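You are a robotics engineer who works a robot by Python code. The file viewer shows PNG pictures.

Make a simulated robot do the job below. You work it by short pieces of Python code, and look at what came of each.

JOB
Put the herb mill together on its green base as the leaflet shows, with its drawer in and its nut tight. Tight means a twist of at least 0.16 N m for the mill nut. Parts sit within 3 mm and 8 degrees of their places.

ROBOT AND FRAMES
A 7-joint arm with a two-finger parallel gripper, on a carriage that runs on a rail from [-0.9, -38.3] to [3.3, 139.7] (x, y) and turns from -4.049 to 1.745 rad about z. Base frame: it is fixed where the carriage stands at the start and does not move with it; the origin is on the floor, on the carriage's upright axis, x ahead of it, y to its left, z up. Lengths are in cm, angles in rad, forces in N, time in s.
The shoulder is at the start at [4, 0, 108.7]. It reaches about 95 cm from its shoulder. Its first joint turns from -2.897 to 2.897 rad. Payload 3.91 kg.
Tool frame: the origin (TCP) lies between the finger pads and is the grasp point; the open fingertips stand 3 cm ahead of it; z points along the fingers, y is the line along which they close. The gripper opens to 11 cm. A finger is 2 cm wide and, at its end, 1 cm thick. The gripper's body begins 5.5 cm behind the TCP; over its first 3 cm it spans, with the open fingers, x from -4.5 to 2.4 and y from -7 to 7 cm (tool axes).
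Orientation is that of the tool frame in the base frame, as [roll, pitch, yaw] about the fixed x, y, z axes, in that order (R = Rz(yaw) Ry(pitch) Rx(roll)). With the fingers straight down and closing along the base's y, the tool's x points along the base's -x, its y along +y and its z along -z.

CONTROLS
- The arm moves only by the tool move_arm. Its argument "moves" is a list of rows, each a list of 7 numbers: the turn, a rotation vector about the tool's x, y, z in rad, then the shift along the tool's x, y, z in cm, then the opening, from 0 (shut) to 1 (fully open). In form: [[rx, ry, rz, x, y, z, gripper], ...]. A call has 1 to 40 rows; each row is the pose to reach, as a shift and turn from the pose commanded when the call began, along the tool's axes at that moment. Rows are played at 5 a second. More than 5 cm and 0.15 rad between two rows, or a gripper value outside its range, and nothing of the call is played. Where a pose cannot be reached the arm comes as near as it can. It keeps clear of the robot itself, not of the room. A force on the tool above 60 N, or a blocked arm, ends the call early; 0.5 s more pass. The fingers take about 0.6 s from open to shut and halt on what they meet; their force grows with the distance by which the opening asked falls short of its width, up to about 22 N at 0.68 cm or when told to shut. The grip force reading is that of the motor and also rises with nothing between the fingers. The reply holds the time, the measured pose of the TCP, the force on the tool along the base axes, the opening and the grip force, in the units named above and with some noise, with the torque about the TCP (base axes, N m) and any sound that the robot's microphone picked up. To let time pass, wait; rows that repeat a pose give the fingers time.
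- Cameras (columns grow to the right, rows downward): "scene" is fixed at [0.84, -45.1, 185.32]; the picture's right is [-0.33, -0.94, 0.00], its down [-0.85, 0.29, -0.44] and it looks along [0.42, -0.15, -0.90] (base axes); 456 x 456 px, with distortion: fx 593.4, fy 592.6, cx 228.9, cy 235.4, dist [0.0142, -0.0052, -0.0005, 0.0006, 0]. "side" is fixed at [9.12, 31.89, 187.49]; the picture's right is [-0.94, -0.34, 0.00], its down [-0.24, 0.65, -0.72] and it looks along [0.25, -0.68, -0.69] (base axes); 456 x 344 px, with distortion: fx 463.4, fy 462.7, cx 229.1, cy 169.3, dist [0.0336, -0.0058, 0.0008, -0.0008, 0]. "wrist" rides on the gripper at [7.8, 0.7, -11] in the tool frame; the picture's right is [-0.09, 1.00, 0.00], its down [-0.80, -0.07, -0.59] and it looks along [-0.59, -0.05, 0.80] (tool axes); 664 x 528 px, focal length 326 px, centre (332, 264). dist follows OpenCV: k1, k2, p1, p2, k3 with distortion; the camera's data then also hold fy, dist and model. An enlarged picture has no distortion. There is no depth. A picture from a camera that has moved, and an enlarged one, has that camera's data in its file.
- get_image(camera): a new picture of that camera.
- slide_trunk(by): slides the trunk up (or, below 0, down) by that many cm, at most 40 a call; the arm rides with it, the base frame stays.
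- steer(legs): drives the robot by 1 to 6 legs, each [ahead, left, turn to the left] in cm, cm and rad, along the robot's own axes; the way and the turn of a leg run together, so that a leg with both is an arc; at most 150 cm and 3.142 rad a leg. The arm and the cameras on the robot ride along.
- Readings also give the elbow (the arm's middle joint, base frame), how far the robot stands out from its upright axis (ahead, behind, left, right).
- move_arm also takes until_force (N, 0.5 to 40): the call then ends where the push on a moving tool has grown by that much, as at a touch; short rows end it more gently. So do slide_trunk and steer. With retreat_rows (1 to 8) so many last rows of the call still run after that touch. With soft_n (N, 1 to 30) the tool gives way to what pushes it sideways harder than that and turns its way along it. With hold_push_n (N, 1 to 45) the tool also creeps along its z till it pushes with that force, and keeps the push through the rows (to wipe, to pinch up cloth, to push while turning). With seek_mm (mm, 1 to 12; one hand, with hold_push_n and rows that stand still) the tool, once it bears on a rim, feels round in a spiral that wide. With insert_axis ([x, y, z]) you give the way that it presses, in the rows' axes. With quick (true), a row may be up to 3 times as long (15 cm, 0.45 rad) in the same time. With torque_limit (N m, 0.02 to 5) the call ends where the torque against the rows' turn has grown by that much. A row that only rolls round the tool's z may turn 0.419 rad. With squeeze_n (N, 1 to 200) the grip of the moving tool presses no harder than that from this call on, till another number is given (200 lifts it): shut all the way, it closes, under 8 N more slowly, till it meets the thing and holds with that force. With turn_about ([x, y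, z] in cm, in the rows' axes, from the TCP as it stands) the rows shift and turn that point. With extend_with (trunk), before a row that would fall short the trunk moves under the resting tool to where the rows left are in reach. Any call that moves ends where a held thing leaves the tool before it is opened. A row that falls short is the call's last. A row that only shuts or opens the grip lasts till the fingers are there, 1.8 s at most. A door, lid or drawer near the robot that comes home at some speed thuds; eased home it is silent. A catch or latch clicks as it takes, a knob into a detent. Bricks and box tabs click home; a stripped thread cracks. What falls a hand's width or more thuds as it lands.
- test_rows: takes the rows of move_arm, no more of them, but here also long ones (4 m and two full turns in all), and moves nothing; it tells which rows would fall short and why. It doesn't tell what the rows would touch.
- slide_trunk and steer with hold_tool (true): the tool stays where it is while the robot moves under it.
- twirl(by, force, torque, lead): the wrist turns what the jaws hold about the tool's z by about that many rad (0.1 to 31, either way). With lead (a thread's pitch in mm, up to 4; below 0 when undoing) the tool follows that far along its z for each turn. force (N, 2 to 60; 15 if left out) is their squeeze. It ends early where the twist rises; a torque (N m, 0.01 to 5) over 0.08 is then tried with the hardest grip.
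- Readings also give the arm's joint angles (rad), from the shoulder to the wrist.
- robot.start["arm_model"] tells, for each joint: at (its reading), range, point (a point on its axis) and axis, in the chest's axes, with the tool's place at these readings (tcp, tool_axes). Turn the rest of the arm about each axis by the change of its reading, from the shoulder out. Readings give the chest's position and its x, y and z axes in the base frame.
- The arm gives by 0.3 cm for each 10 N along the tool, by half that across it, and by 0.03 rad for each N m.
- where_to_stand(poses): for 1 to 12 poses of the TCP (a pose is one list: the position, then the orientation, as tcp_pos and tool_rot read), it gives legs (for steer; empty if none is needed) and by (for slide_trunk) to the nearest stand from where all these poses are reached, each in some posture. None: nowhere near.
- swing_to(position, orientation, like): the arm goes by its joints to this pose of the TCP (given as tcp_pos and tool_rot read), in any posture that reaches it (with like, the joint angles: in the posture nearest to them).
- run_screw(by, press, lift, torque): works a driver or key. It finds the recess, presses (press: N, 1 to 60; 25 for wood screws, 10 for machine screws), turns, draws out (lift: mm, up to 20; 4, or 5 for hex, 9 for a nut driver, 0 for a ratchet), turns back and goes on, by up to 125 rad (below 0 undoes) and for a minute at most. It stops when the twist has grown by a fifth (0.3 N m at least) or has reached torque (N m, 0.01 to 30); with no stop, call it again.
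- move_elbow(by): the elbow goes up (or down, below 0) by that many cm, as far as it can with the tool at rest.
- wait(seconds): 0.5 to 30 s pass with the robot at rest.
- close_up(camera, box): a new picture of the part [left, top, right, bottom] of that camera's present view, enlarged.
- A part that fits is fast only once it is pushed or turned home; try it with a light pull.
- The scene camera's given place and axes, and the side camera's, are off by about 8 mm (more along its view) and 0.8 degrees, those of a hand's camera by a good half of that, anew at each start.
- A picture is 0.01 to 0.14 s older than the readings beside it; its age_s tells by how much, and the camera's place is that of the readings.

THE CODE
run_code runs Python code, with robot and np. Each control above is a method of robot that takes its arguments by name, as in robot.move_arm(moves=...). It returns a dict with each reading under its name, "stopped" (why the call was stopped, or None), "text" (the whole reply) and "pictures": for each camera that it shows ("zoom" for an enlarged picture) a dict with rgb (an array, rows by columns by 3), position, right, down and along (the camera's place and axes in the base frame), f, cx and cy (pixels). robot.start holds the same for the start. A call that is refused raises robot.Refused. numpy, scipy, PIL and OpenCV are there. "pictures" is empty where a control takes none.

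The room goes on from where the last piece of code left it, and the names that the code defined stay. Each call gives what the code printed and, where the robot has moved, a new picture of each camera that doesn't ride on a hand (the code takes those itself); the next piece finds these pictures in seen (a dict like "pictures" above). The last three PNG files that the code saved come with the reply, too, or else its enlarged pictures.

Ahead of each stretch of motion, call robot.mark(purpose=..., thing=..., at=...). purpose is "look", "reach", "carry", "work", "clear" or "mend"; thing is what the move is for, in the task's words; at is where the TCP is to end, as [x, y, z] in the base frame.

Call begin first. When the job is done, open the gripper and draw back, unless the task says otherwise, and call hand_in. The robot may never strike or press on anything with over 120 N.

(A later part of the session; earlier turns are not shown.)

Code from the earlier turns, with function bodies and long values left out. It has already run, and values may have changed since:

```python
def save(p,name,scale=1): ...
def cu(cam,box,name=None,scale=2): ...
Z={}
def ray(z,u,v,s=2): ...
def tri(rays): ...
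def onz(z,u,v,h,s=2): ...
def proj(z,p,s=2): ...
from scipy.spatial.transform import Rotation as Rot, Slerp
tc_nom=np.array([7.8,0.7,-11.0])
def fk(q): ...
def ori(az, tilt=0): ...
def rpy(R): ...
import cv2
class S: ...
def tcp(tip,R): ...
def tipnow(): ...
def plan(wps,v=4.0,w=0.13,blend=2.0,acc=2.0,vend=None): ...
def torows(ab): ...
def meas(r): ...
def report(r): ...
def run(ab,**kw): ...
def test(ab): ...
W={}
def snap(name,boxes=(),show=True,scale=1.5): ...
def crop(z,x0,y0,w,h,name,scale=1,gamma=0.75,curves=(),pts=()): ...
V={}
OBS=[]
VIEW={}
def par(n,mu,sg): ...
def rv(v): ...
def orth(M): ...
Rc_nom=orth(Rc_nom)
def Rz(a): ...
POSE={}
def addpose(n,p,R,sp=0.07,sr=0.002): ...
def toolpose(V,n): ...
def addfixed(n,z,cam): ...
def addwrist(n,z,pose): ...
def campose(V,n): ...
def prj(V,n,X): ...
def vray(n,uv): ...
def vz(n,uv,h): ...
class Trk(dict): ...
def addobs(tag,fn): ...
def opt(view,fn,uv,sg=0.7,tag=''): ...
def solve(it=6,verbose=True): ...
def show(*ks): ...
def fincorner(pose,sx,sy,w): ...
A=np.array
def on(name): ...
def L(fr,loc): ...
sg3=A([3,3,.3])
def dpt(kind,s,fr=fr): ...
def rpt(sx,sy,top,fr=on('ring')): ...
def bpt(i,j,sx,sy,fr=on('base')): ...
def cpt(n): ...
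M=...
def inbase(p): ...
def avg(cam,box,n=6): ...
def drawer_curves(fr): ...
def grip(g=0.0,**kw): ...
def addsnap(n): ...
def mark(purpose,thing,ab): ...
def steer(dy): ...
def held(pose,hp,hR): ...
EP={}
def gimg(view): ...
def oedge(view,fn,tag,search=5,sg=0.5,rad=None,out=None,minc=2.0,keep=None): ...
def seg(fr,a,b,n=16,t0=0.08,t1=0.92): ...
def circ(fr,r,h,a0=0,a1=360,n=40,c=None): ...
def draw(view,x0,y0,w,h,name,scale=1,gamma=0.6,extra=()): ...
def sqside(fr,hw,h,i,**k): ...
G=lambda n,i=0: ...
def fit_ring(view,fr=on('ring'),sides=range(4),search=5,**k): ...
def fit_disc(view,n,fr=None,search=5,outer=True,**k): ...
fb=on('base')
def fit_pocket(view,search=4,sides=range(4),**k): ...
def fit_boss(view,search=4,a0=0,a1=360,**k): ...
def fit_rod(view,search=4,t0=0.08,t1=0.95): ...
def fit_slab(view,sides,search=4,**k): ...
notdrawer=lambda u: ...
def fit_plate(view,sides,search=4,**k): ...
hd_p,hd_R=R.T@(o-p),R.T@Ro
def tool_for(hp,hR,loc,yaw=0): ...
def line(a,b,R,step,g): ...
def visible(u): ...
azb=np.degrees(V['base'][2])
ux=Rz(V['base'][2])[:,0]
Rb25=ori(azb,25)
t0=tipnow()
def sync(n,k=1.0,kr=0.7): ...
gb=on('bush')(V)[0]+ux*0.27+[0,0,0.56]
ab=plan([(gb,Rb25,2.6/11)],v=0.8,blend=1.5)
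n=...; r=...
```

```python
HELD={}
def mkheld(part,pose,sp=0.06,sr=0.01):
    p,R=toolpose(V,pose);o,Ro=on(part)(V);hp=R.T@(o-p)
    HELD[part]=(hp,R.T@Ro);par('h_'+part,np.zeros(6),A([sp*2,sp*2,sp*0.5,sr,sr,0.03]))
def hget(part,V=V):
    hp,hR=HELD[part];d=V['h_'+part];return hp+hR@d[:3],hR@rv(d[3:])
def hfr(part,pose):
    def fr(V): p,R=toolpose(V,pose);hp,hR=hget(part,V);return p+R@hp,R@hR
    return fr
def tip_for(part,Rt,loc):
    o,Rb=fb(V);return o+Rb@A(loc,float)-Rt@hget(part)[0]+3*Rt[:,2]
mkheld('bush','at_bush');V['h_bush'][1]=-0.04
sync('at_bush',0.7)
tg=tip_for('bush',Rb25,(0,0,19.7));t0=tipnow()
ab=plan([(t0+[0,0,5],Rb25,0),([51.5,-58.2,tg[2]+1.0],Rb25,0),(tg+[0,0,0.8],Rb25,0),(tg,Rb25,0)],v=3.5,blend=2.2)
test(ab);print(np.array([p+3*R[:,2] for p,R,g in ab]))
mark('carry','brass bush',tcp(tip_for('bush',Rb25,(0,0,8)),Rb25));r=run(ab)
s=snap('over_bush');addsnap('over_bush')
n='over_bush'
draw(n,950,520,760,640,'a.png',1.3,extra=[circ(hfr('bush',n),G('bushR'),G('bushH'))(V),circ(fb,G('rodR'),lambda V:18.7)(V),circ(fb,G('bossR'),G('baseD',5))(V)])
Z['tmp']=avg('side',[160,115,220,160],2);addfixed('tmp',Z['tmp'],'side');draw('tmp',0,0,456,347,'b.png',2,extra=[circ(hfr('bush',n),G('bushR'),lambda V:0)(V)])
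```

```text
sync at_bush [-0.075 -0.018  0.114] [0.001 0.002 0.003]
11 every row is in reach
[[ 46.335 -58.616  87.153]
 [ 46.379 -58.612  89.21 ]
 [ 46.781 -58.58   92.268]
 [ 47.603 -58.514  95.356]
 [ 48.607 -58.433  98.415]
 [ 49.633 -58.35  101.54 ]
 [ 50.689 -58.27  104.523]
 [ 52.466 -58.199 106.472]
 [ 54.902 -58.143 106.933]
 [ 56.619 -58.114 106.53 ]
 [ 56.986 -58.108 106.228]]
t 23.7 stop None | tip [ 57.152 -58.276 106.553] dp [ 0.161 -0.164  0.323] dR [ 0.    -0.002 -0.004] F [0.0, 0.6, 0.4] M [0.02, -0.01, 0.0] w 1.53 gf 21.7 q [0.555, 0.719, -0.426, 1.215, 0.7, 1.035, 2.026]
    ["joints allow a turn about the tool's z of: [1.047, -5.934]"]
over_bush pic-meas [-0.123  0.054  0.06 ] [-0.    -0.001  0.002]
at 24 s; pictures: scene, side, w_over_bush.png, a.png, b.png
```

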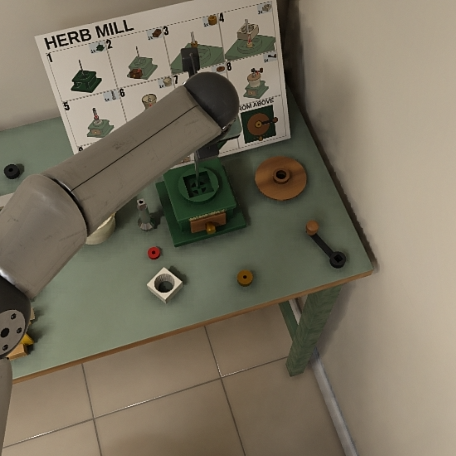

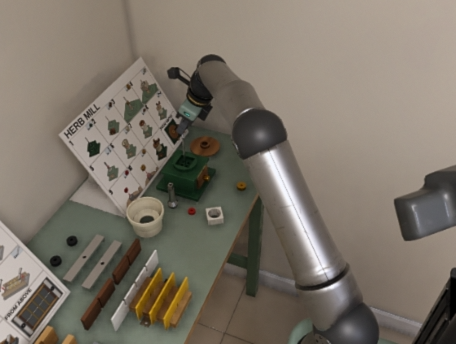

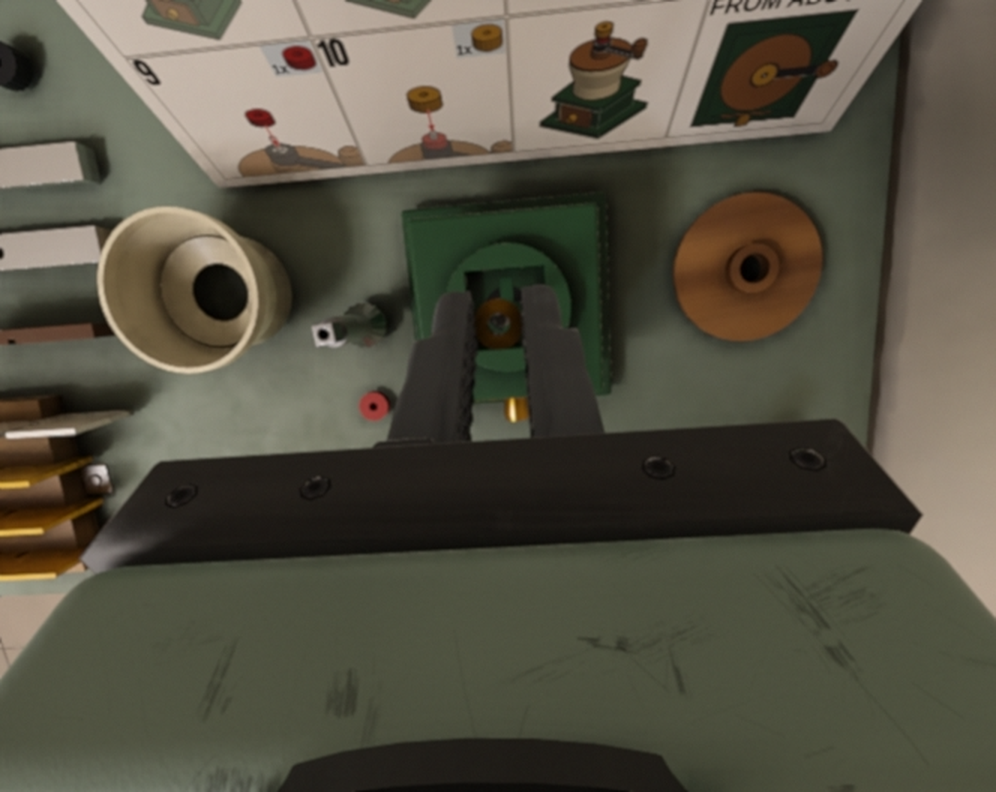

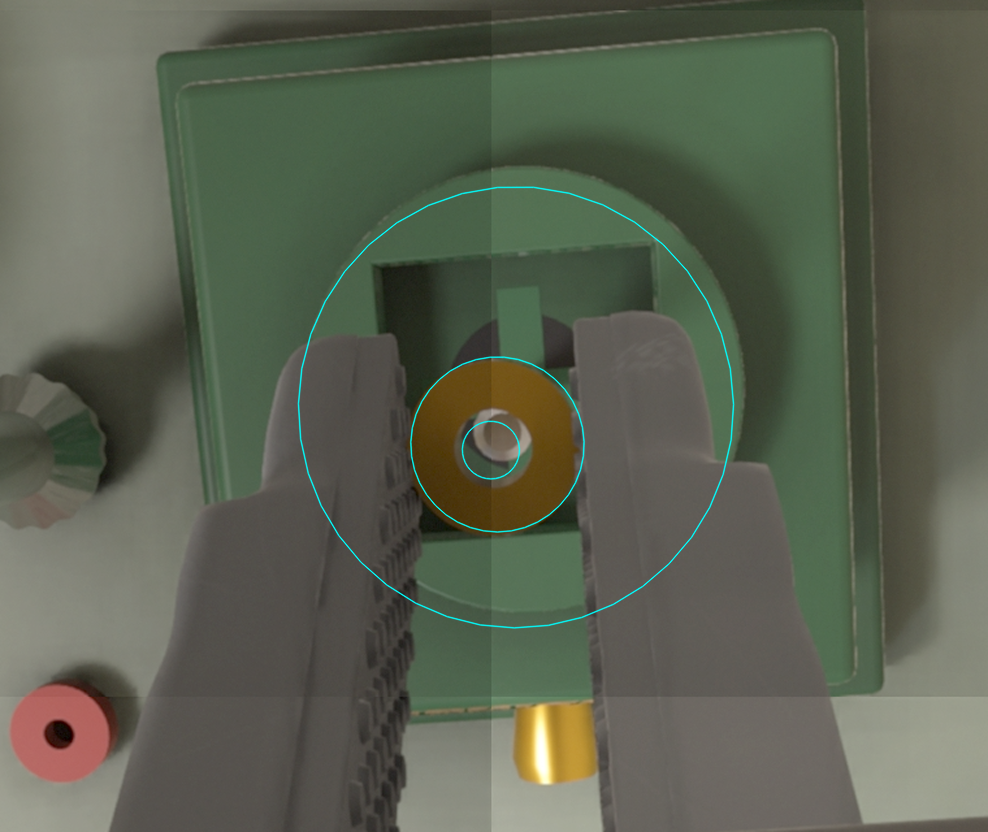

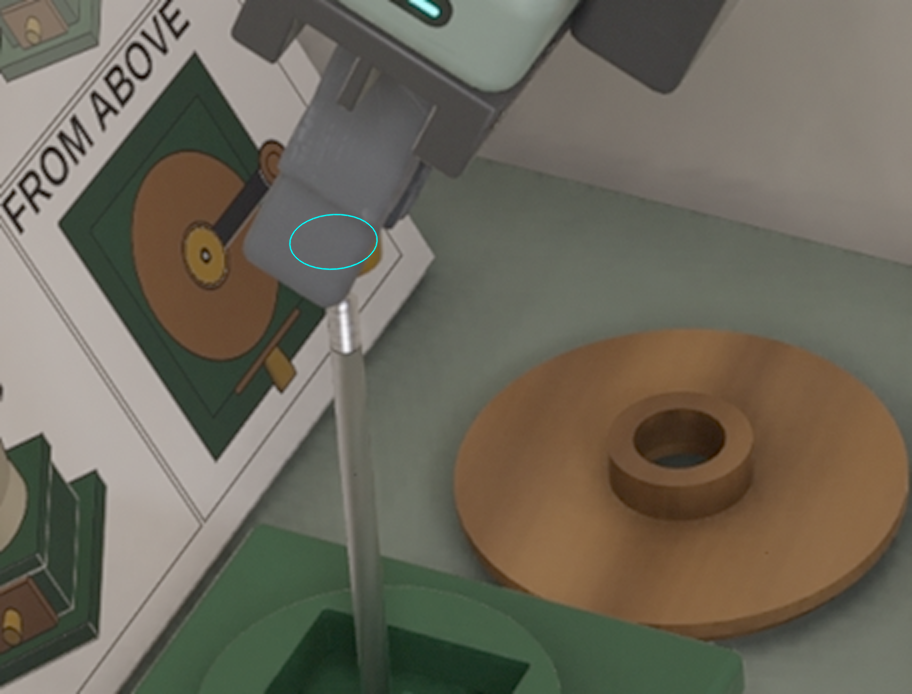

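```python
def addsnap(n):
    s=W[n];p,R=meas(s['r']);f=s['full'];R2=orth(np.array([f['right'],f['down'],f['along']]).T)@Rc_nom.T
    Rm=orth(R+R2);p2=np.array(f['position'])-Rm@tc_nom-A([-0.12,-0.05,0.1])
    addpose(n,0.65*p+0.35*p2,Rm,0.08,0.002);addwrist(n,s['m'],n)
for k in list(POSE):
    if k in W:
        old=toolpose(V,k);addsnap(k);V['pose_'+k][:3]=old[0]-POSE[k][0];V['pose_'+k][3:]=Rot.from_matrix(old[1]@POSE[k][1].T).as_rotvec()
n='over_bush'
for f,uv in [(M['sq_BL'],(372,264)),(M['sq_BR'],(657,241)),(M['red'],(60,734))]: opt(n,f,A(uv)/1.3+(950,520),2,'ini')
opt(n,M['shaft'],A((323,334))/1.5*4,3,'ini');opt(n,M['lid'],A((755,267))/1.5*4,3,'ini')
solve()
def notfinger(w,m=12):
    # mask of the picture outside both fingers and the gripper's body
    o=tc_nom+V['wrist'][:3];R=rv(V['wrist'][3:6])@Rc_nom;mask=np.zeros((1584,2656),np.uint8)
    for sgn in(1,-1):
        for zs,th in (((3,0),1.0),((0.2,-5.5),1.6)):
            X=A([(x,sgn*(w/2+y),z) for x in(-1,1) for y in(0,th) for z in zs],float);q=(X-o)@R;u=q[:,:2]/q[:,2:]*1302+[1328,1056]
            cv2.fillConvexPoly(mask,cv2.convexHull(u.astype(np.int32)),1)
    mask=cv2.dilate(mask,np.ones((2*m+1,2*m+1),np.uint8))
    return lambda u:(mask[np.clip(u[:,1].astype(int),0,1583),np.clip(u[:,0].astype(int),0,2655)]==0)&visible(u)
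par('hop',[57.4,-38.2,0],sg3);par('hopH',7.0,1);par('hopR',[4.8,4.5,3.9],0.5)
par('lidR',[1.6,1.0,4.9],0.3);par('lidH2',0.8,0.3);par('shaftR',[0.55,0.35],0.1)
for vw,uv in [('s_hop',A((260,357))/2),('d_hop',A((356,371))/2),(n,A((179,289))/1.5*4)]: opt(vw,cpt('hop'),uv,5,'hopini')
solve();show('hop','hopH')
kf=notfinger(1.53)
for se in(10,5,3):
    fit_disc(n,'red',search=min(se,5));fit_pocket(n,min(se,5),[3],keep=kf);fit_boss(n,min(se,5),keep=kf);fit_slab(n,[0,2,3],4,keep=kf);fit_plate(n,[(0,1),(2,1),(3,1)],4,keep=kf)
    for vw in(n,'s_lid','d_crank'):
        fit_disc(vw,'lid',search=min(se,5));oedge(vw,circ(on('lid'),G('lidR',2),G('lidH2'),*{n:(0,360),'s_lid':(-110,50),'d_crank':(-150,10)}[vw]),'lidrim',se)
    for vw in(n,'s_hop','d_hop'):
        oedge(vw,circ(on('hop'),G('hopR'),G('hopH'),*{n:(0,180),'s_hop':(-70,90),'d_hop':(-130,20)}[vw]),'hoprim',se)
        oedge(vw,circ(on('hop'),G('hopR',2),lambda V:0,*{n:(-140,-40),'s_hop':(140,240),'d_hop':(60,180)}[vw]),'hopfoot',se)
        oedge(vw,circ(on('shaft'),G('shaftR',1),G('shaftH')),'shafti',2.5)
        for i in {n:[0,1,3],'s_hop':[0,2,3],'d_hop':[2,3]}[vw]: oedge(vw,sqside(on('shaft'),G('shaftR'),G('shaftH'),i,t0=.15,t1=.85),'shaftsq%d'%i,3)
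    oedge(n,circ(hfr('bush',n),G('bushR',1),G('bushH')),'hbi',4);oedge(n,circ(hfr('bush',n),G('bushR'),G('bushH')),'hbo',4,keep=notfinger(1.53,4))
    solve()
show('pose_'+n,'wrist','tz','base','baseD','hop','hopH','hopR','lid','lidH','lidH2','lidR','shaft','shaftH','shaftR','h_bush')
hb=hfr('bush',n)(V)[0];print('bush bottom',inbase(hb),'rod tip seen',inbase(vz(n,A((502,433))/1.3+(950,520),V['tz'][0]+18.75)))
draw(n,220,480,900,620,'a.png',1.1);draw(n,1230,760,210,210,'b.png',4,extra=[circ(fb,G('rodR'),lambda V:18.7)(V)]);draw(n,1700,400,800,620,'c.png',1.1)
```

```text
big: [('drawer_in:boss0', 0.84)]
big: [('drawer_in:boss0', 0.84)]
hop [ 60.059 -37.962   0.   ] +- [0.126 0.147 0.3  ]
hopH [6.533] +- [0.221]
big: [('d_g1:fin', [-0.4, -2.5]), ('drawer_in:boss0', 0.99), ('over_bush:plate3', 0.81), ('over_bush:hoprim', 2.55), ('over_bush:hopfoot', 0.9), ('s_hop:hoprim', 2.05), ('s_hop:hopfoot', 1.8), ('d_hop:hoprim', 2.12), ('d_hop:hopfoot', 1.14), ('over_bush:hbi', 1.4)]
big: [('d_g1:fin', [-0.4, -2.6]), ('drawer_in:boss0', 0.99), ('over_bush:redi', 0.82), ('over_bush:plate3', 0.8), ('over_bush:hoprim', 0.98), ('s_hop:hoprim', 2.67), ('d_hop:hoprim', 2.85), ('over_bush:hbi', 1.27)]
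big: [('d_g1:fin', [-0.4, -2.6]), ('drawer_in:boss0', 0.97), ('s_hop:hoprim', 1.76), ('d_hop:hoprim', 1.96), ('over_bush:hbi', 1.31)]
pose_over_bush [-0.116  0.075 -0.05   0.001  0.005  0.004] +- [0.042 0.037 0.047 0.001 0.001 0.001]
wrist [-0.327 -0.043 -0.279  0.004 -0.007 -0.004  0.001] +- [0.035 0.019 0.065 0.001 0.001 0.001 0.002]
tz [85.778] +- [0.074]
base [ 56.872 -58.174  -0.025] +- [0.045 0.034 0.001]
baseD [ 7.     1.5    5.5    7.1    2.289  8.576  7.517 19.053] +- [1.    1.    1.    1.    0.005 0.03  0.124 0.113]
hop [ 59.828 -38.012  -0.042] +- [0.054 0.048 0.299]
hopH [6.311] +- [0.043]
hopR [5.126 4.5   4.001] +- [0.034 0.5   0.027]
lid [ 57.684 -74.977   0.013] +- [0.057 0.06  0.298]
lidH [1.918] +- [0.042]
lidH2 [0.905] +- [0.048]
lidR [1.605 1.013 5.01 ] +- [0.009 0.007 0.025]
shaft [ 56.493 -47.485   0.07 ] +- [0.045 0.035 0.012]
shaftH [8.895] +- [0.03]
shaftR [0.573 0.345] +- [0.004 0.006]
h_bush [-0.029 -0.002  0.007  0.     0.    -0.   ] +- [0.024 0.013 0.03  0.01  0.01  0.03 ]
bush bottom [-0.061  0.026 20.012] rod tip seen [-0.038  0.016 18.75 ]
at 24 s; pictures: a.png, b.png, c.png
```

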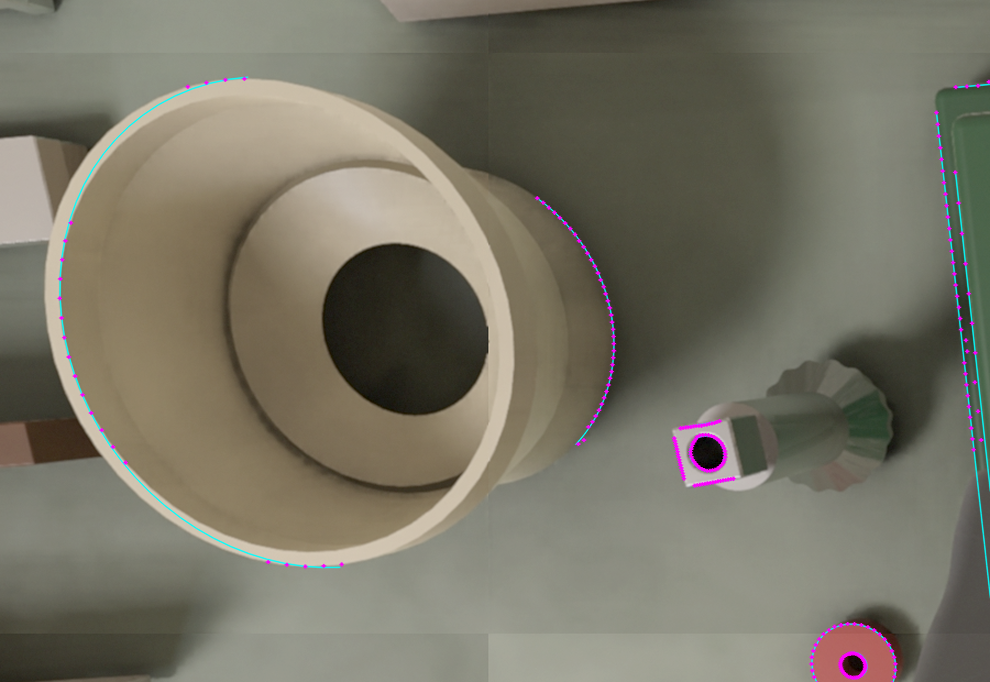

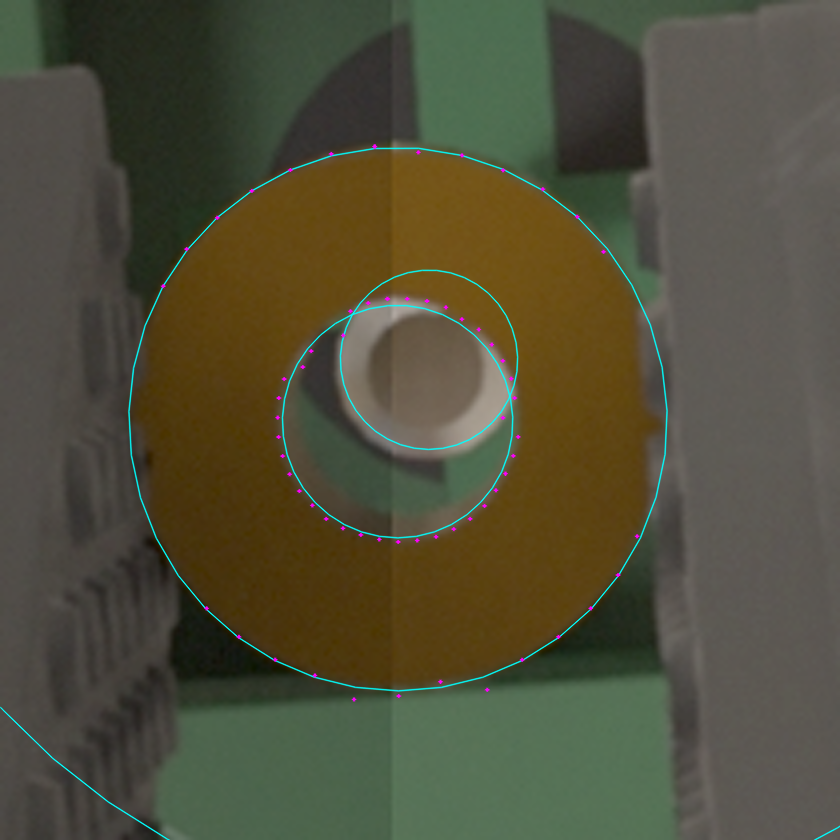

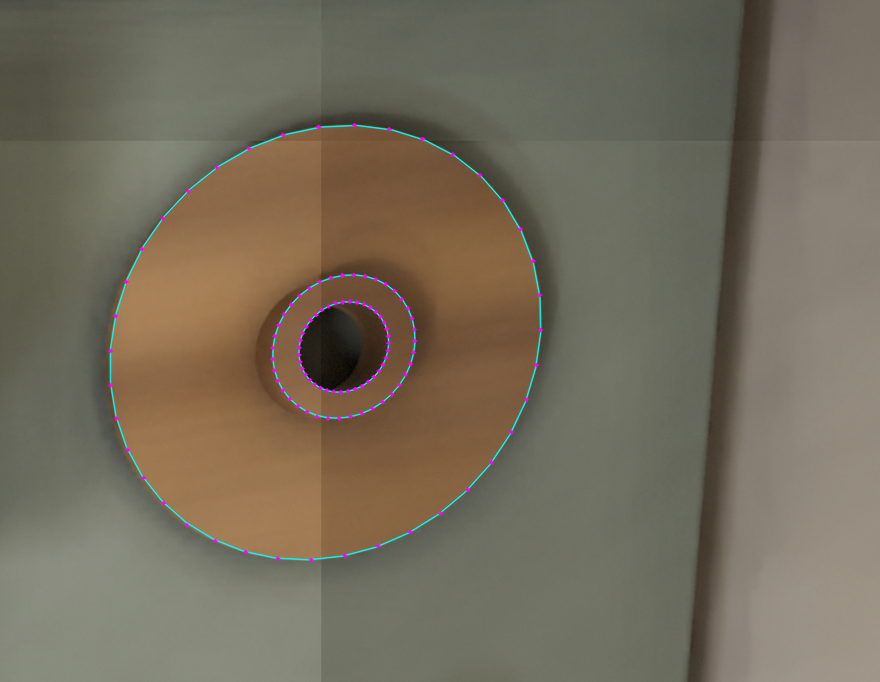

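```python
def drop(*subs):
    OBS[:]=[o for o in OBS if not any(s in o['tag'] for s in subs)]
    for k in list(EP):
        if any(s in k for s in subs): del EP[k]
drop('hoprim','hopini','hopfoot',':ini','drawer_in:boss','pre_bush:bushi','at_bush:bushi')
def ocirc_pts(view,fr,r,h,uvs,tag,sg=1.0):
    uvs=A(uvs,float)
    def f(V):
        o,Rc,ff=campose(V,view);z=VIEW[view]['z'];d=np.c_[(uvs-[z['cx'],z['cy']])/ff,np.ones(len(uvs))]@Rc.T
        p,R=fr(V);ol=R.T@(o-p);dl=d@R;t=(h(V)-ol[2])/dl[:,2];q=ol+dl*t[:,None]
        return (np.hypot(q[:,0],q[:,1])-r(V))*ff/t/sg
    addobs(view+':'+tag,f)
fhp=on('hop')
ocirc_pts(n,fhp,G('hopR'),G('hopH'),A([(245,78),(45,290),(320,566),(513,340),(110,135),(130,480)])/1.1+(220,480),'hopini')
ocirc_pts('s_hop',fhp,G('hopR'),G('hopH'),A([(285,157),(27,385),(230,561),(492,330),(100,232),(430,200)])/2,'hopini')
ocirc_pts('d_hop',fhp,G('hopR'),G('hopH'),A([(365,245),(187,385),(340,497),(524,360)])/2,'hopini')
opt(n,L(fb,lambda V:(0,0,V['baseD'][7])),A((426,371))/4+(1230,760),0.7,'rodtop')
solve();V['hopR'][1]=V['hopR'][0]-0.22
for se in(4,3):
    for vw in(n,'s_hop','d_hop'):
        oedge(vw,circ(fhp,G('hopR'),G('hopH'),*{n:(0,180),'s_hop':(-70,90),'d_hop':(-130,20)}[vw]),'hoprim',se)
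        oedge(vw,circ(fhp,G('hopR',2),lambda V:0,*{n:(-140,-40),'s_hop':(140,240),'d_hop':(60,180)}[vw]),'hopfoot',se+3,sg=1)
        oedge(vw,circ(fhp,G('hopR',1),G('hopH'),*{n:(-160,-20),'s_hop':(120,260),'d_hop':(60,180)}[vw]),'hopin',3)
    drop('hopini');solve()
show('pose_'+n,'wrist','tz','base','baseD','hop','hopH','hopR','h_bush')
print('bush bottom',inbase(hfr('bush',n)(V)[0]))
sync(n,1.0,0.0)
ta=tip_for('bush',toolpose(V,n)[1],(0,0,17.6));print(ta-tipnow())
ab=line(tipnow(),[ta[0],ta[1],tipnow()[2]-0.3],S.R,0.4,0)+line([ta[0],ta[1],tipnow()[2]-0.3],ta,S.R,0.3,0)
r=run(ab,until_force=3)
s=snap('on_bush',show=False);addsnap('on_bush');n='on_bush'
draw(n,1230,760,210,210,'b.png',4,extra=[circ(fb,G('rodR'),lambda V:18.7)(V),circ(hfr('bush',n),G('bushR'),G('bushH'))(V)])
draw('over_bush',220,480,900,620,'a.png',1.1)
```

```text
big: [('d_g1:fin', [-0.5, -2.6])]
big: [('d_g1:fin', [-0.5, -2.6])]
big: [('d_g1:fin', [-0.5, -2.6])]
pose_over_bush [-0.101  0.083 -0.077  0.001  0.005  0.003] +- [0.04  0.035 0.046 0.001 0.001 0.001]
wrist [-0.327 -0.044 -0.263  0.004 -0.007 -0.004  0.   ] +- [0.034 0.019 0.065 0.001 0.001 0.001 0.002]
tz [85.778] +- [0.074]
base [ 56.872 -58.177  -0.025] +- [0.045 0.034 0.001]
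baseD [ 7.     1.5    5.5    7.1    2.287  8.576  7.516 19.101] +- [1.    1.    1.    1.    0.006 0.03  0.124 0.107]
hop [ 59.824 -38.004   0.001] +- [0.054 0.047 0.3  ]
hopH [6.783] +- [0.035]
hopR [5.008 4.691 4.021] +- [0.016 0.014 0.019]
h_bush [-0.027 -0.002  0.007  0.     0.    -0.   ] +- [0.024 0.012 0.029 0.01  0.01  0.03 ]
bush bottom [-0.047  0.035 19.986]
sync over_bush [ 0.05  -0.041  0.228] [ 0.001  0.003 -0.   ]
[ 0.046 -0.036 -2.386]
t 25.8 stop None | tip [ 56.975 -58.076 103.954] dp [-0.115  0.113 -0.119] dR [ 0.    -0.003 -0.004] F [-0.2, -0.3, -0.6] M [0.01, -0.02, -0.02] w 1.53 gf 21.5 q [0.557, 0.735, -0.412, 1.257, 0.719, 0.983, 1.995]
    ["joints allow a turn about the tool's z of: [1.047, -5.934]"]
at 26 s; pictures: scene, side, b.png, a.png
```

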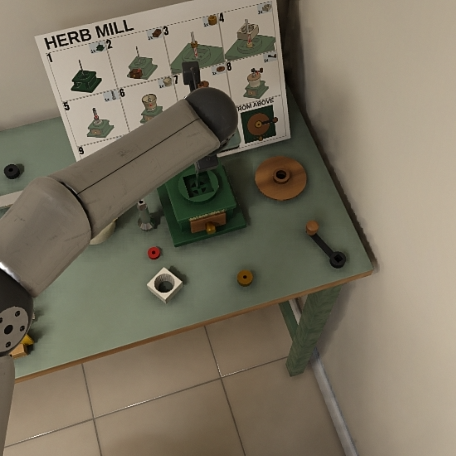

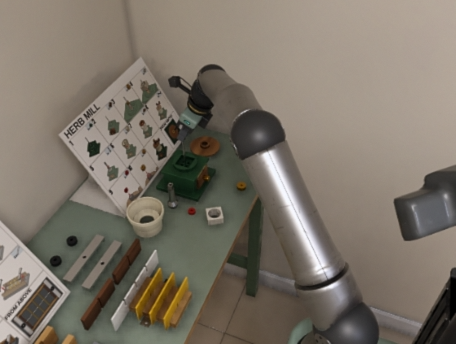

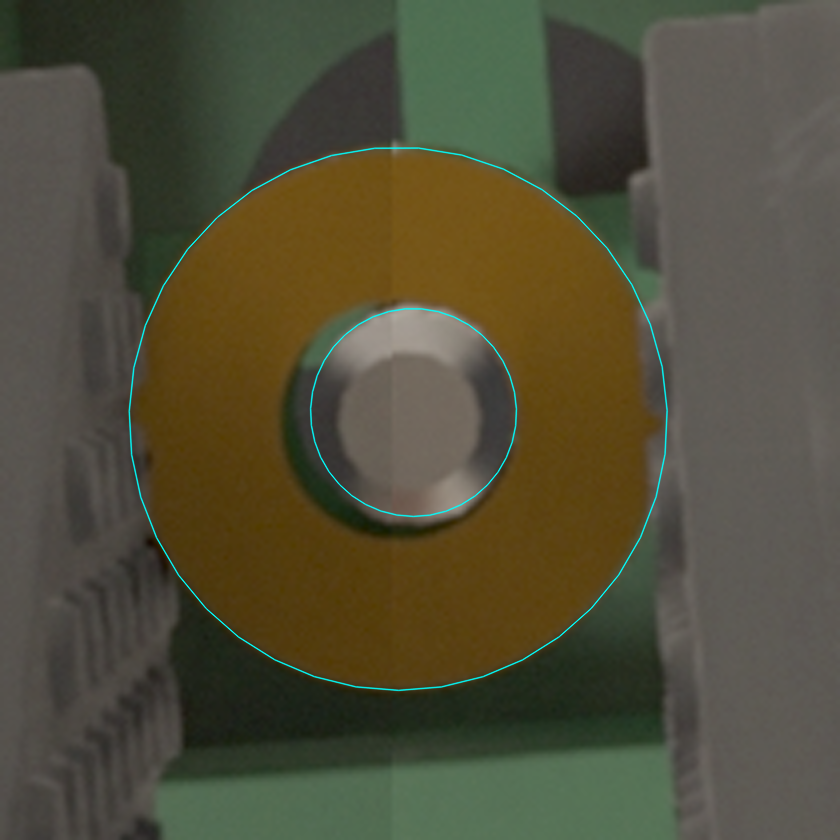

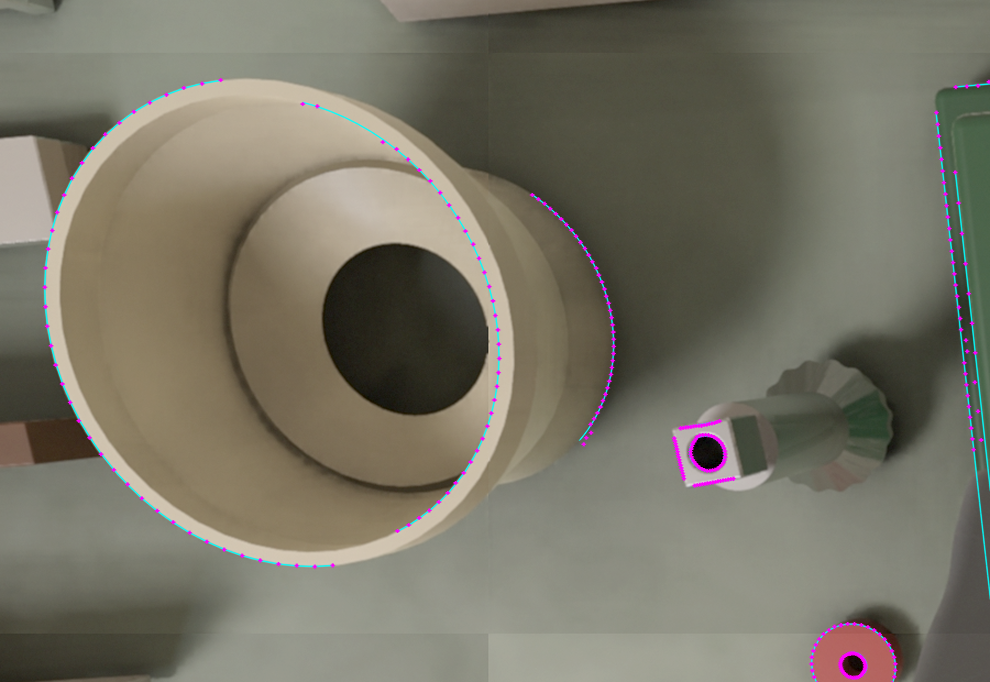

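```python
par('cross',[1.8,0.35],0.2)
for uv,a in [((266,95),(1,1,0)),((269,161),(-1,1,0)),((565,64),(1,-1,0)),((567,130),(-1,-1,0)),((398,274),(-1,1,1)),((457,269),(-1,-1,1))]:
    opt('drawer_in',L(fb,lambda V,a=a:(a[0]*V['cross'][1-a[2]],a[1]*V['cross'][a[2]],V['baseD'][6])),A(uv)/.75+(700,0),1.5,'cross')
opt(n,L(fb,lambda V:(0,0,V['baseD'][7])),A((409,422))/4+(1230,760),0.7,'rodtop')
def fit_top(n,w,ses=(8,4),red=True,hop=True,lid=True,shaft=True,pocket=True,keep=None):
    kf0=notfinger(w);kf=kf0 if keep is None else (lambda u:kf0(u)&keep(u))
    for se in ses:
        if red: fit_disc(n,'red',search=se,keep=kf)
        if pocket: fit_pocket(n,min(se,5),[3],keep=kf);fit_boss(n,se,keep=kf,sg=1)
        fit_slab(n,[0,2,3],min(se,5),keep=kf)
        if lid: oedge(n,circ(on('lid'),G('lidR',2),G('lidH2'),-200,20),'lidrim',se+2,keep=kf);oedge(n,circ(on('lid'),G('lidR',1),G('lidH')),'lidi',se,keep=kf)
        if hop: oedge(n,circ(fhp,G('hopR'),G('hopH'),0,180),'hoprim',se,keep=kf)
        if shaft: oedge(n,circ(on('shaft'),G('shaftR',1),G('shaftH')),'shafti',min(se,6),keep=kf)
        solve(4)
fit_top(n,1.53);show('pose_'+n,'baseD','cross');print('bush bottom',inbase(hfr('bush',n)(V)[0]))
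sync(n,1.0,0.0)
ta=tip_for('bush',toolpose(V,n)[1],(0,0,V['baseD'][6]+0.1));print(ta-tipnow())
tm=ta+[0,0,0.8]
ab=line(tipnow(),tm,S.R,0.5,0)+line(tm,ta,S.R,0.27,0)
r=run(ab,until_force=5)
s=snap('down_bush',show=True);addsnap('down_bush');n='down_bush'
print('bush bottom',inbase(hfr('bush',n)(V)[0]))
```

```text
big: [('d_g1:fin', [-0.6, -2.6]), ('over_bush:shaftsq3', 0.82)]
big: [('d_g1:fin', [-0.6, -2.6]), ('over_bush:shaftsq3', 0.82)]
pose_on_bush [ 0.002  0.008  0.022 -0.     0.001 -0.002] +- [0.035 0.032 0.037 0.001 0.001 0.001]
baseD [ 7.     1.5    5.5    7.1    2.287  8.573  7.416 19.115] +- [1.    1.    1.    1.    0.005 0.029 0.031 0.102]
cross [1.76  0.357] +- [0.007 0.005]
bush bottom [-0.034  0.064 17.483]
sync on_bush [-0.037  0.066 -0.117] [-0.    -0.002 -0.006]
[ 0.033 -0.065 -9.967]
t 30.5 stop None | tip [ 57.025 -58.236  94.024] dp [-0.061 -0.048  0.035] dR [ 0.    -0.003 -0.004] F [-0.5, 0.6, 0.7] M [0.03, 0.0, 0.04] w 1.53 gf 21.6 q [0.59, 0.84, -0.344, 1.346, 0.803, 0.808, 1.868]
    ["joints allow a turn about the tool's z of: [1.222, -5.934]"]
bush bottom [-0.058 -0.042  7.529]
at 31 s; pictures: scene, side, w_down_bush.png
```

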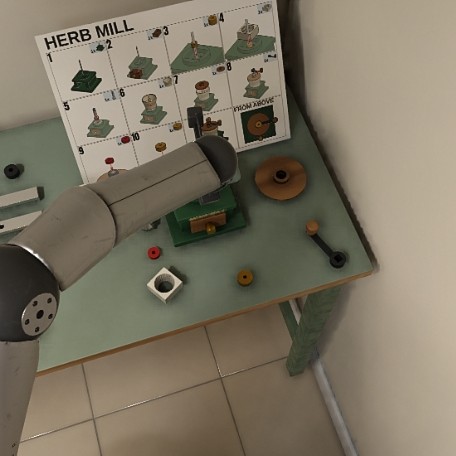

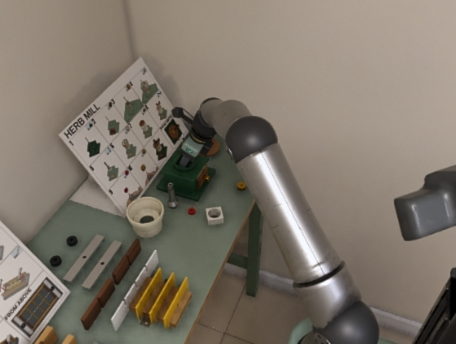

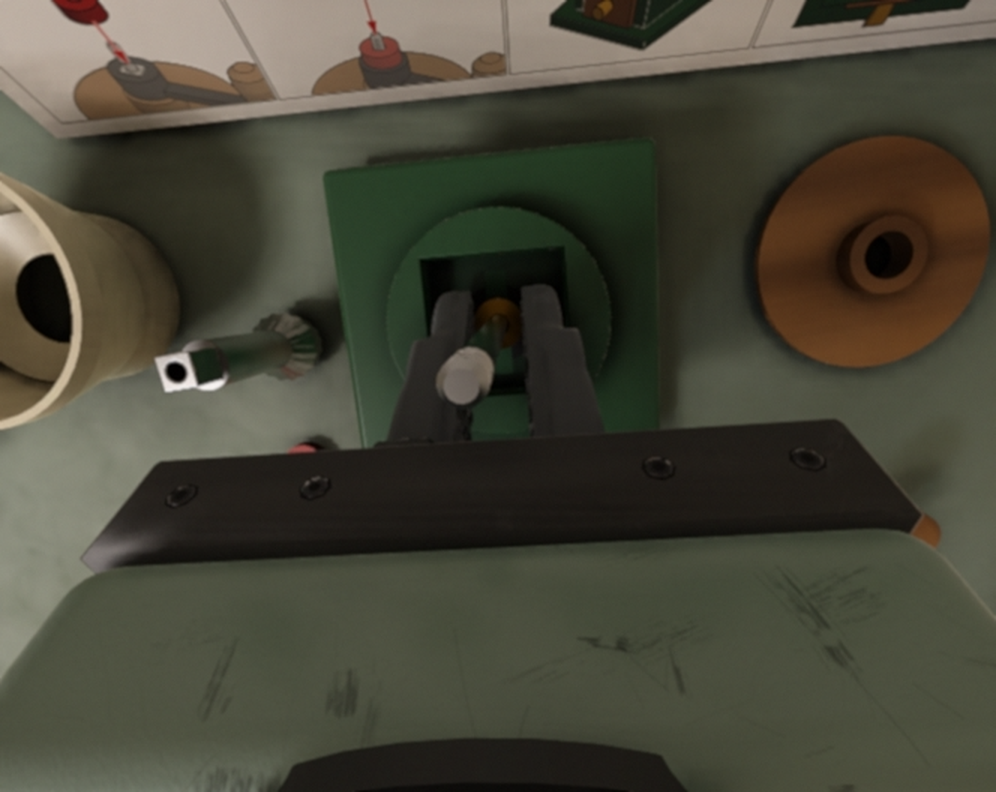

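```python
opt(n,L(fb,lambda V:(0,0,V['baseD'][7])),A((461.3,387))/1.5*4,2,'rodtop');solve(3,False)
fit_top(n,1.53,red=False,hop=False);show('pose_'+n,'baseD','base','wrist','tz');print('bush bottom',inbase(hfr('bush',n)(V)[0]))
t0=tipnow()
azr=np.degrees(V['ring'][2]);Rr=ori(azr,25);ur=Rz(V['ring'][2])[:,0]
gr=on('ring')(V)[0]+ur*0.3+[0,0,1.74]
mark('clear','brass bush',tcp(t0-ux*5+[0,0,2],S.R))
r=grip(2.1/11)
ab=plan([(t0+[0,0,1.9],S.R,2.1/11),(t0-ux*5+[0,0,2.3],S.R,3.2/11),(gr+[0,0,3.6],Rr,6.0/11),(gr+[0,0,2.0],Rr,6.0/11)],v=2.6,blend=1.5)
print(np.array([list(p+3*R[:,2])+[g*11] for p,R,g in ab]))
mark('reach','ring burr',tcp(gr,Rr));r=run(ab)
s=snap('pre_ring');addsnap('pre_ring');n='pre_ring'
for se in(16,5):
    fit_ring(n,search=se,keep=notfinger(6.0));fit_disc(n,'red',search=se);solve(4)
show('pose_'+n,'ring','ringD')
draw(n,800,150,1100,950,'a.png',0.9)
Z['tmp']=avg('side',[160,140,220,185],2);crop(Z['tmp'],0,0,456,347,'b.png',2)
```

```text
big: [('d_g1:fin', [-0.6, -2.5]), ('over_bush:shaftsq3', 0.81)]
big: [('d_g1:fin', [-0.5, -2.6]), ('down_bush:slab2', 1.24)]
pose_down_bush [ 0.074  0.016  0.071 -0.     0.001 -0.003] +- [0.032 0.029 0.027 0.001 0.001 0.001]
baseD [ 7.     1.5    5.5    7.1    2.284  8.567  7.409 19.079] +- [1.    1.    1.    1.    0.005 0.029 0.03  0.071]
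base [ 56.855 -58.173  -0.025] +- [0.039 0.03  0.001]
wrist [-0.314 -0.046 -0.268  0.003 -0.008 -0.004  0.001] +- [0.032 0.016 0.064 0.001 0.001 0.001 0.001]
tz [85.782] +- [0.072]
bush bottom [ 0.028 -0.029  7.595]
t 31.3 stop None | tip [ 57.025 -58.236  94.024] dp [-0.061 -0.048  0.035] dR [ 0.    -0.003 -0.004] F [-0.5, -1.1, 0.0] M [-0.04, 0.02, -0.02] w 2.11 gf 0.1 q [0.59, 0.84, -0.344, 1.346, 0.803, 0.808, 1.868]
    ['mean force: [-0.04, -0.13, 0.12]', "joints allow a turn about the tool's z of: [1.222, -5.934]"]
[[ 57.044 -58.183  94.704   2.108]
 [ 55.958 -58.156  95.863   2.347]
 [ 53.692 -58.087  96.151   2.846]
 [ 51.641 -57.299  95.915   3.359]
 [ 50.104 -55.538  95.102   3.842]
 [ 48.63  -53.659  94.219   4.321]
 [ 47.155 -51.78   93.335   4.8  ]
 [ 45.681 -49.9    92.452   5.279]
 [ 44.272 -48.104  91.551   5.737]
 [ 43.51  -47.133  90.204   5.984]
 [ 43.462 -47.071  89.522   6.   ]]
t 33.9 stop None | tip [ 43.411 -47.244  89.336] dp [-0.052 -0.19  -0.191] dR [ 0.008  0.    -0.004] F [0.7, -0.9, 0.3] M [0.02, 0.02, 0.01] w 5.98 gf 0.0 q [0.775, 0.637, -0.152, 1.868, 0.815, 0.763, 1.075]
    ["joints allow a turn about the tool's z of: [2.094, -5.585]"]
big: [('d_g1:fin', [-0.6, -2.5]), ('down_bush:slab2', 1.23)]
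big: [('d_g1:fin', [-0.6, -2.5]), ('down_bush:slab2', 1.23)]
pose_pre_ring [ 0.076  0.025 -0.042 -0.    -0.    -0.   ] +- [0.026 0.028 0.029 0.002 0.001 0.001]
ring [ 43.196 -47.228   0.537] +- [0.032 0.028 0.001]
ringD [2.207 2.175] +- [0.004 0.022]
at 34 s; pictures: scene, side, w_pre_ring.png, a.png, b.png
```

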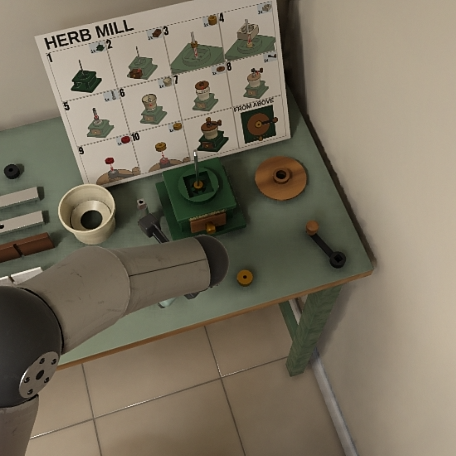

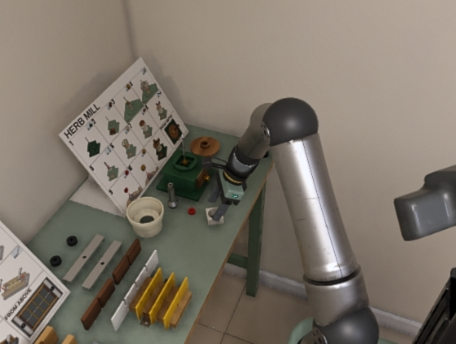

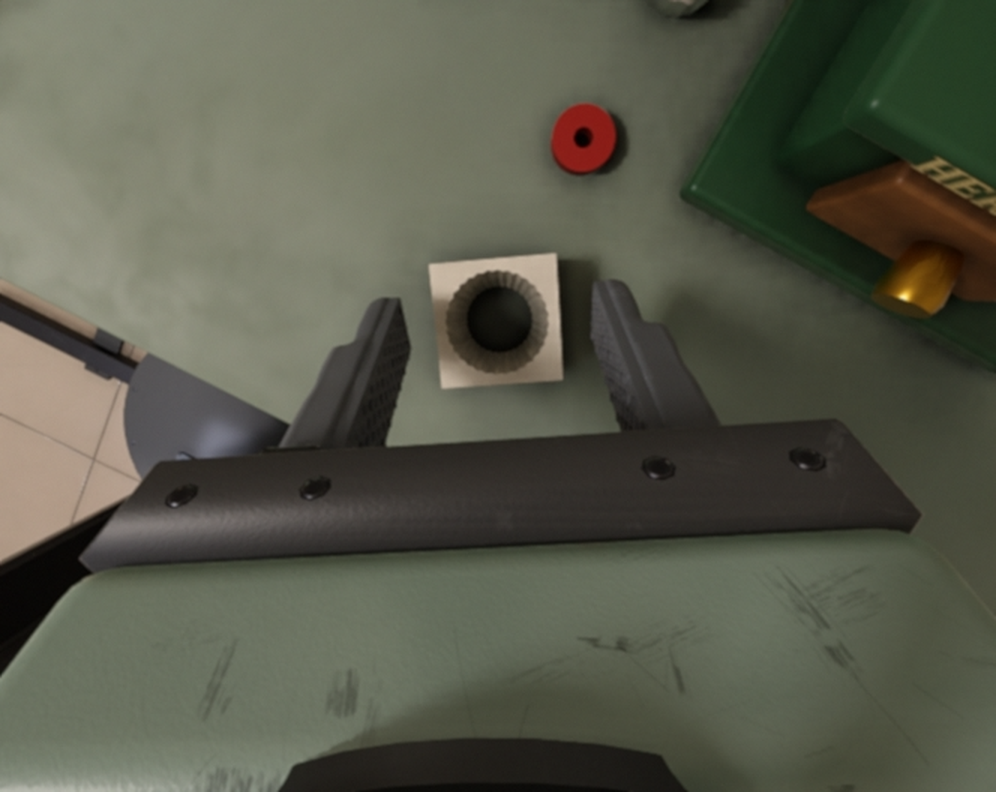

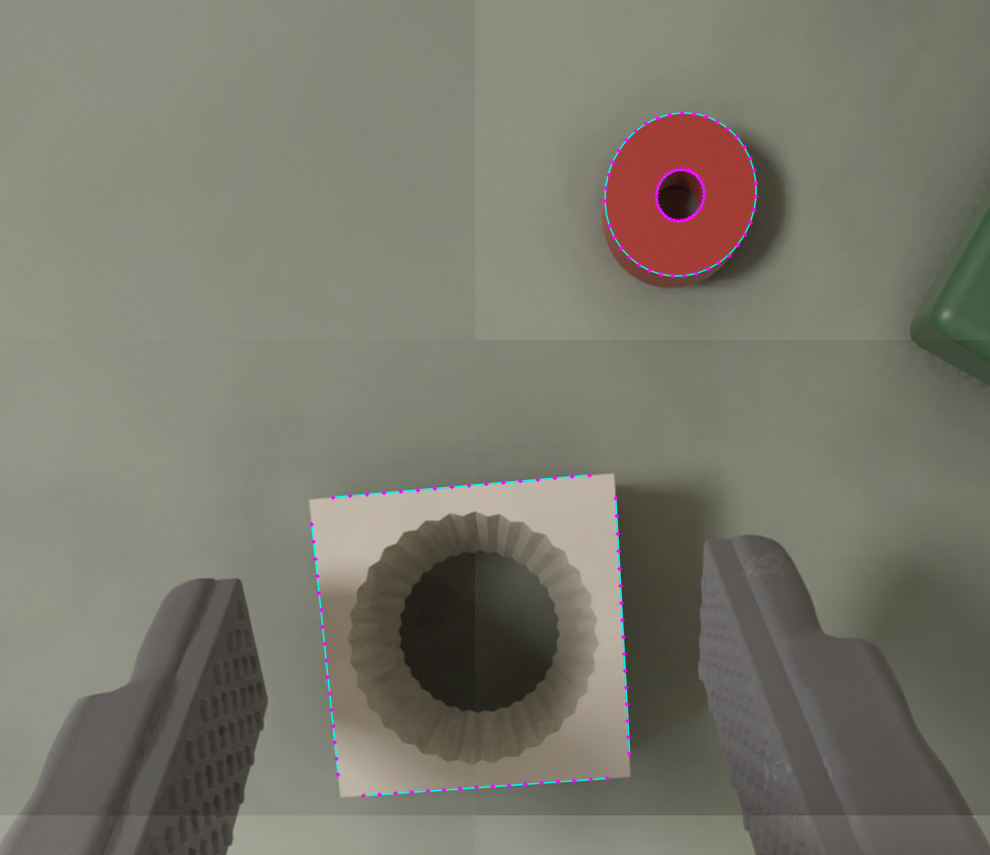

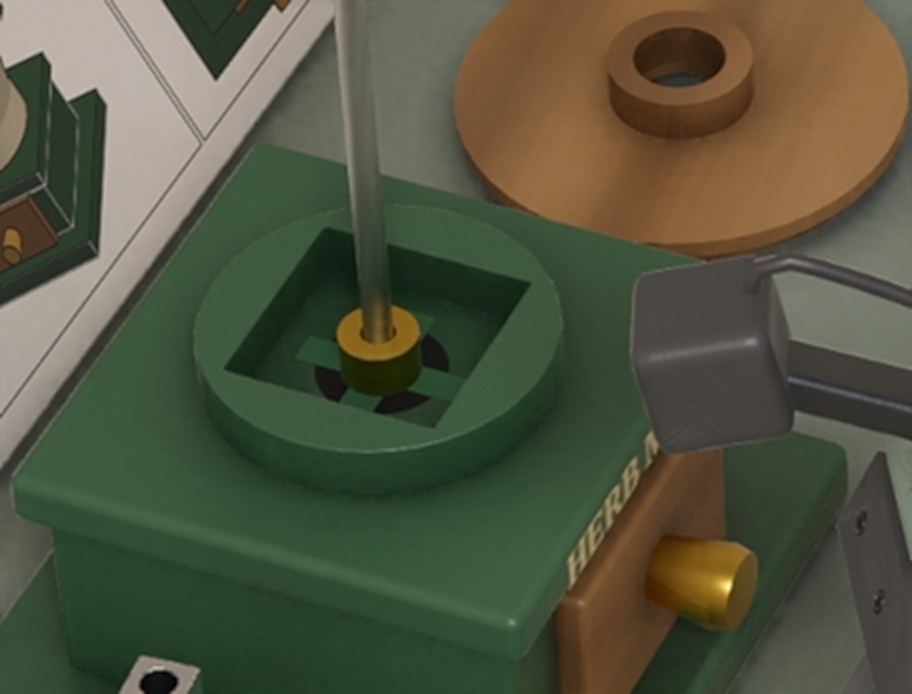

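```python
drop('down_bush:slab2')
sync(n,1.0,0.8)
gr=on('ring')(V)[0]+ur*0.3+[0,0,1.70]
ab=plan([(gr,Rr,5.4/11)],v=0.9,blend=1.5);r=run(ab)
s=snap('at_ring',show=False);addsnap('at_ring');n='at_ring'
for se in(16,5):
    fit_ring(n,search=se,keep=notfinger(5.4,6));fit_disc(n,'red',search=se);solve(4)
p,R=toolpose(V,n);o,Ro=on('ring')(V);print('tip in ring frame',Ro.T@(p+3*R[:,2]-o),Rot.from_matrix(R@Rr.T).as_rotvec())
```

```text
sync pre_ring [ 0.02  -0.137 -0.186] [ 0.007  0.001 -0.004]
t 35.1 stop None | tip [ 43.417 -47.071  87.732] dp [-0.044  0.013  0.242] dR [-0.004 -0.003  0.001] F [0.3, -0.8, -0.4] M [-0.01, 0.01, -0.03] w 5.41 gf 0.1 q [0.785, 0.665, -0.134, 1.88, 0.841, 0.721, 1.031]
    ["joints allow a turn about the tool's z of: [2.094, -5.585]"]
big: []
big: []
tip in ring frame [ 0.281 -0.016  1.748] [-0.004 -0.002  0.002]
at 35 s; pictures: scene, side, 295_zoom.png, 296_zoom.png, 297_zoom.png
```

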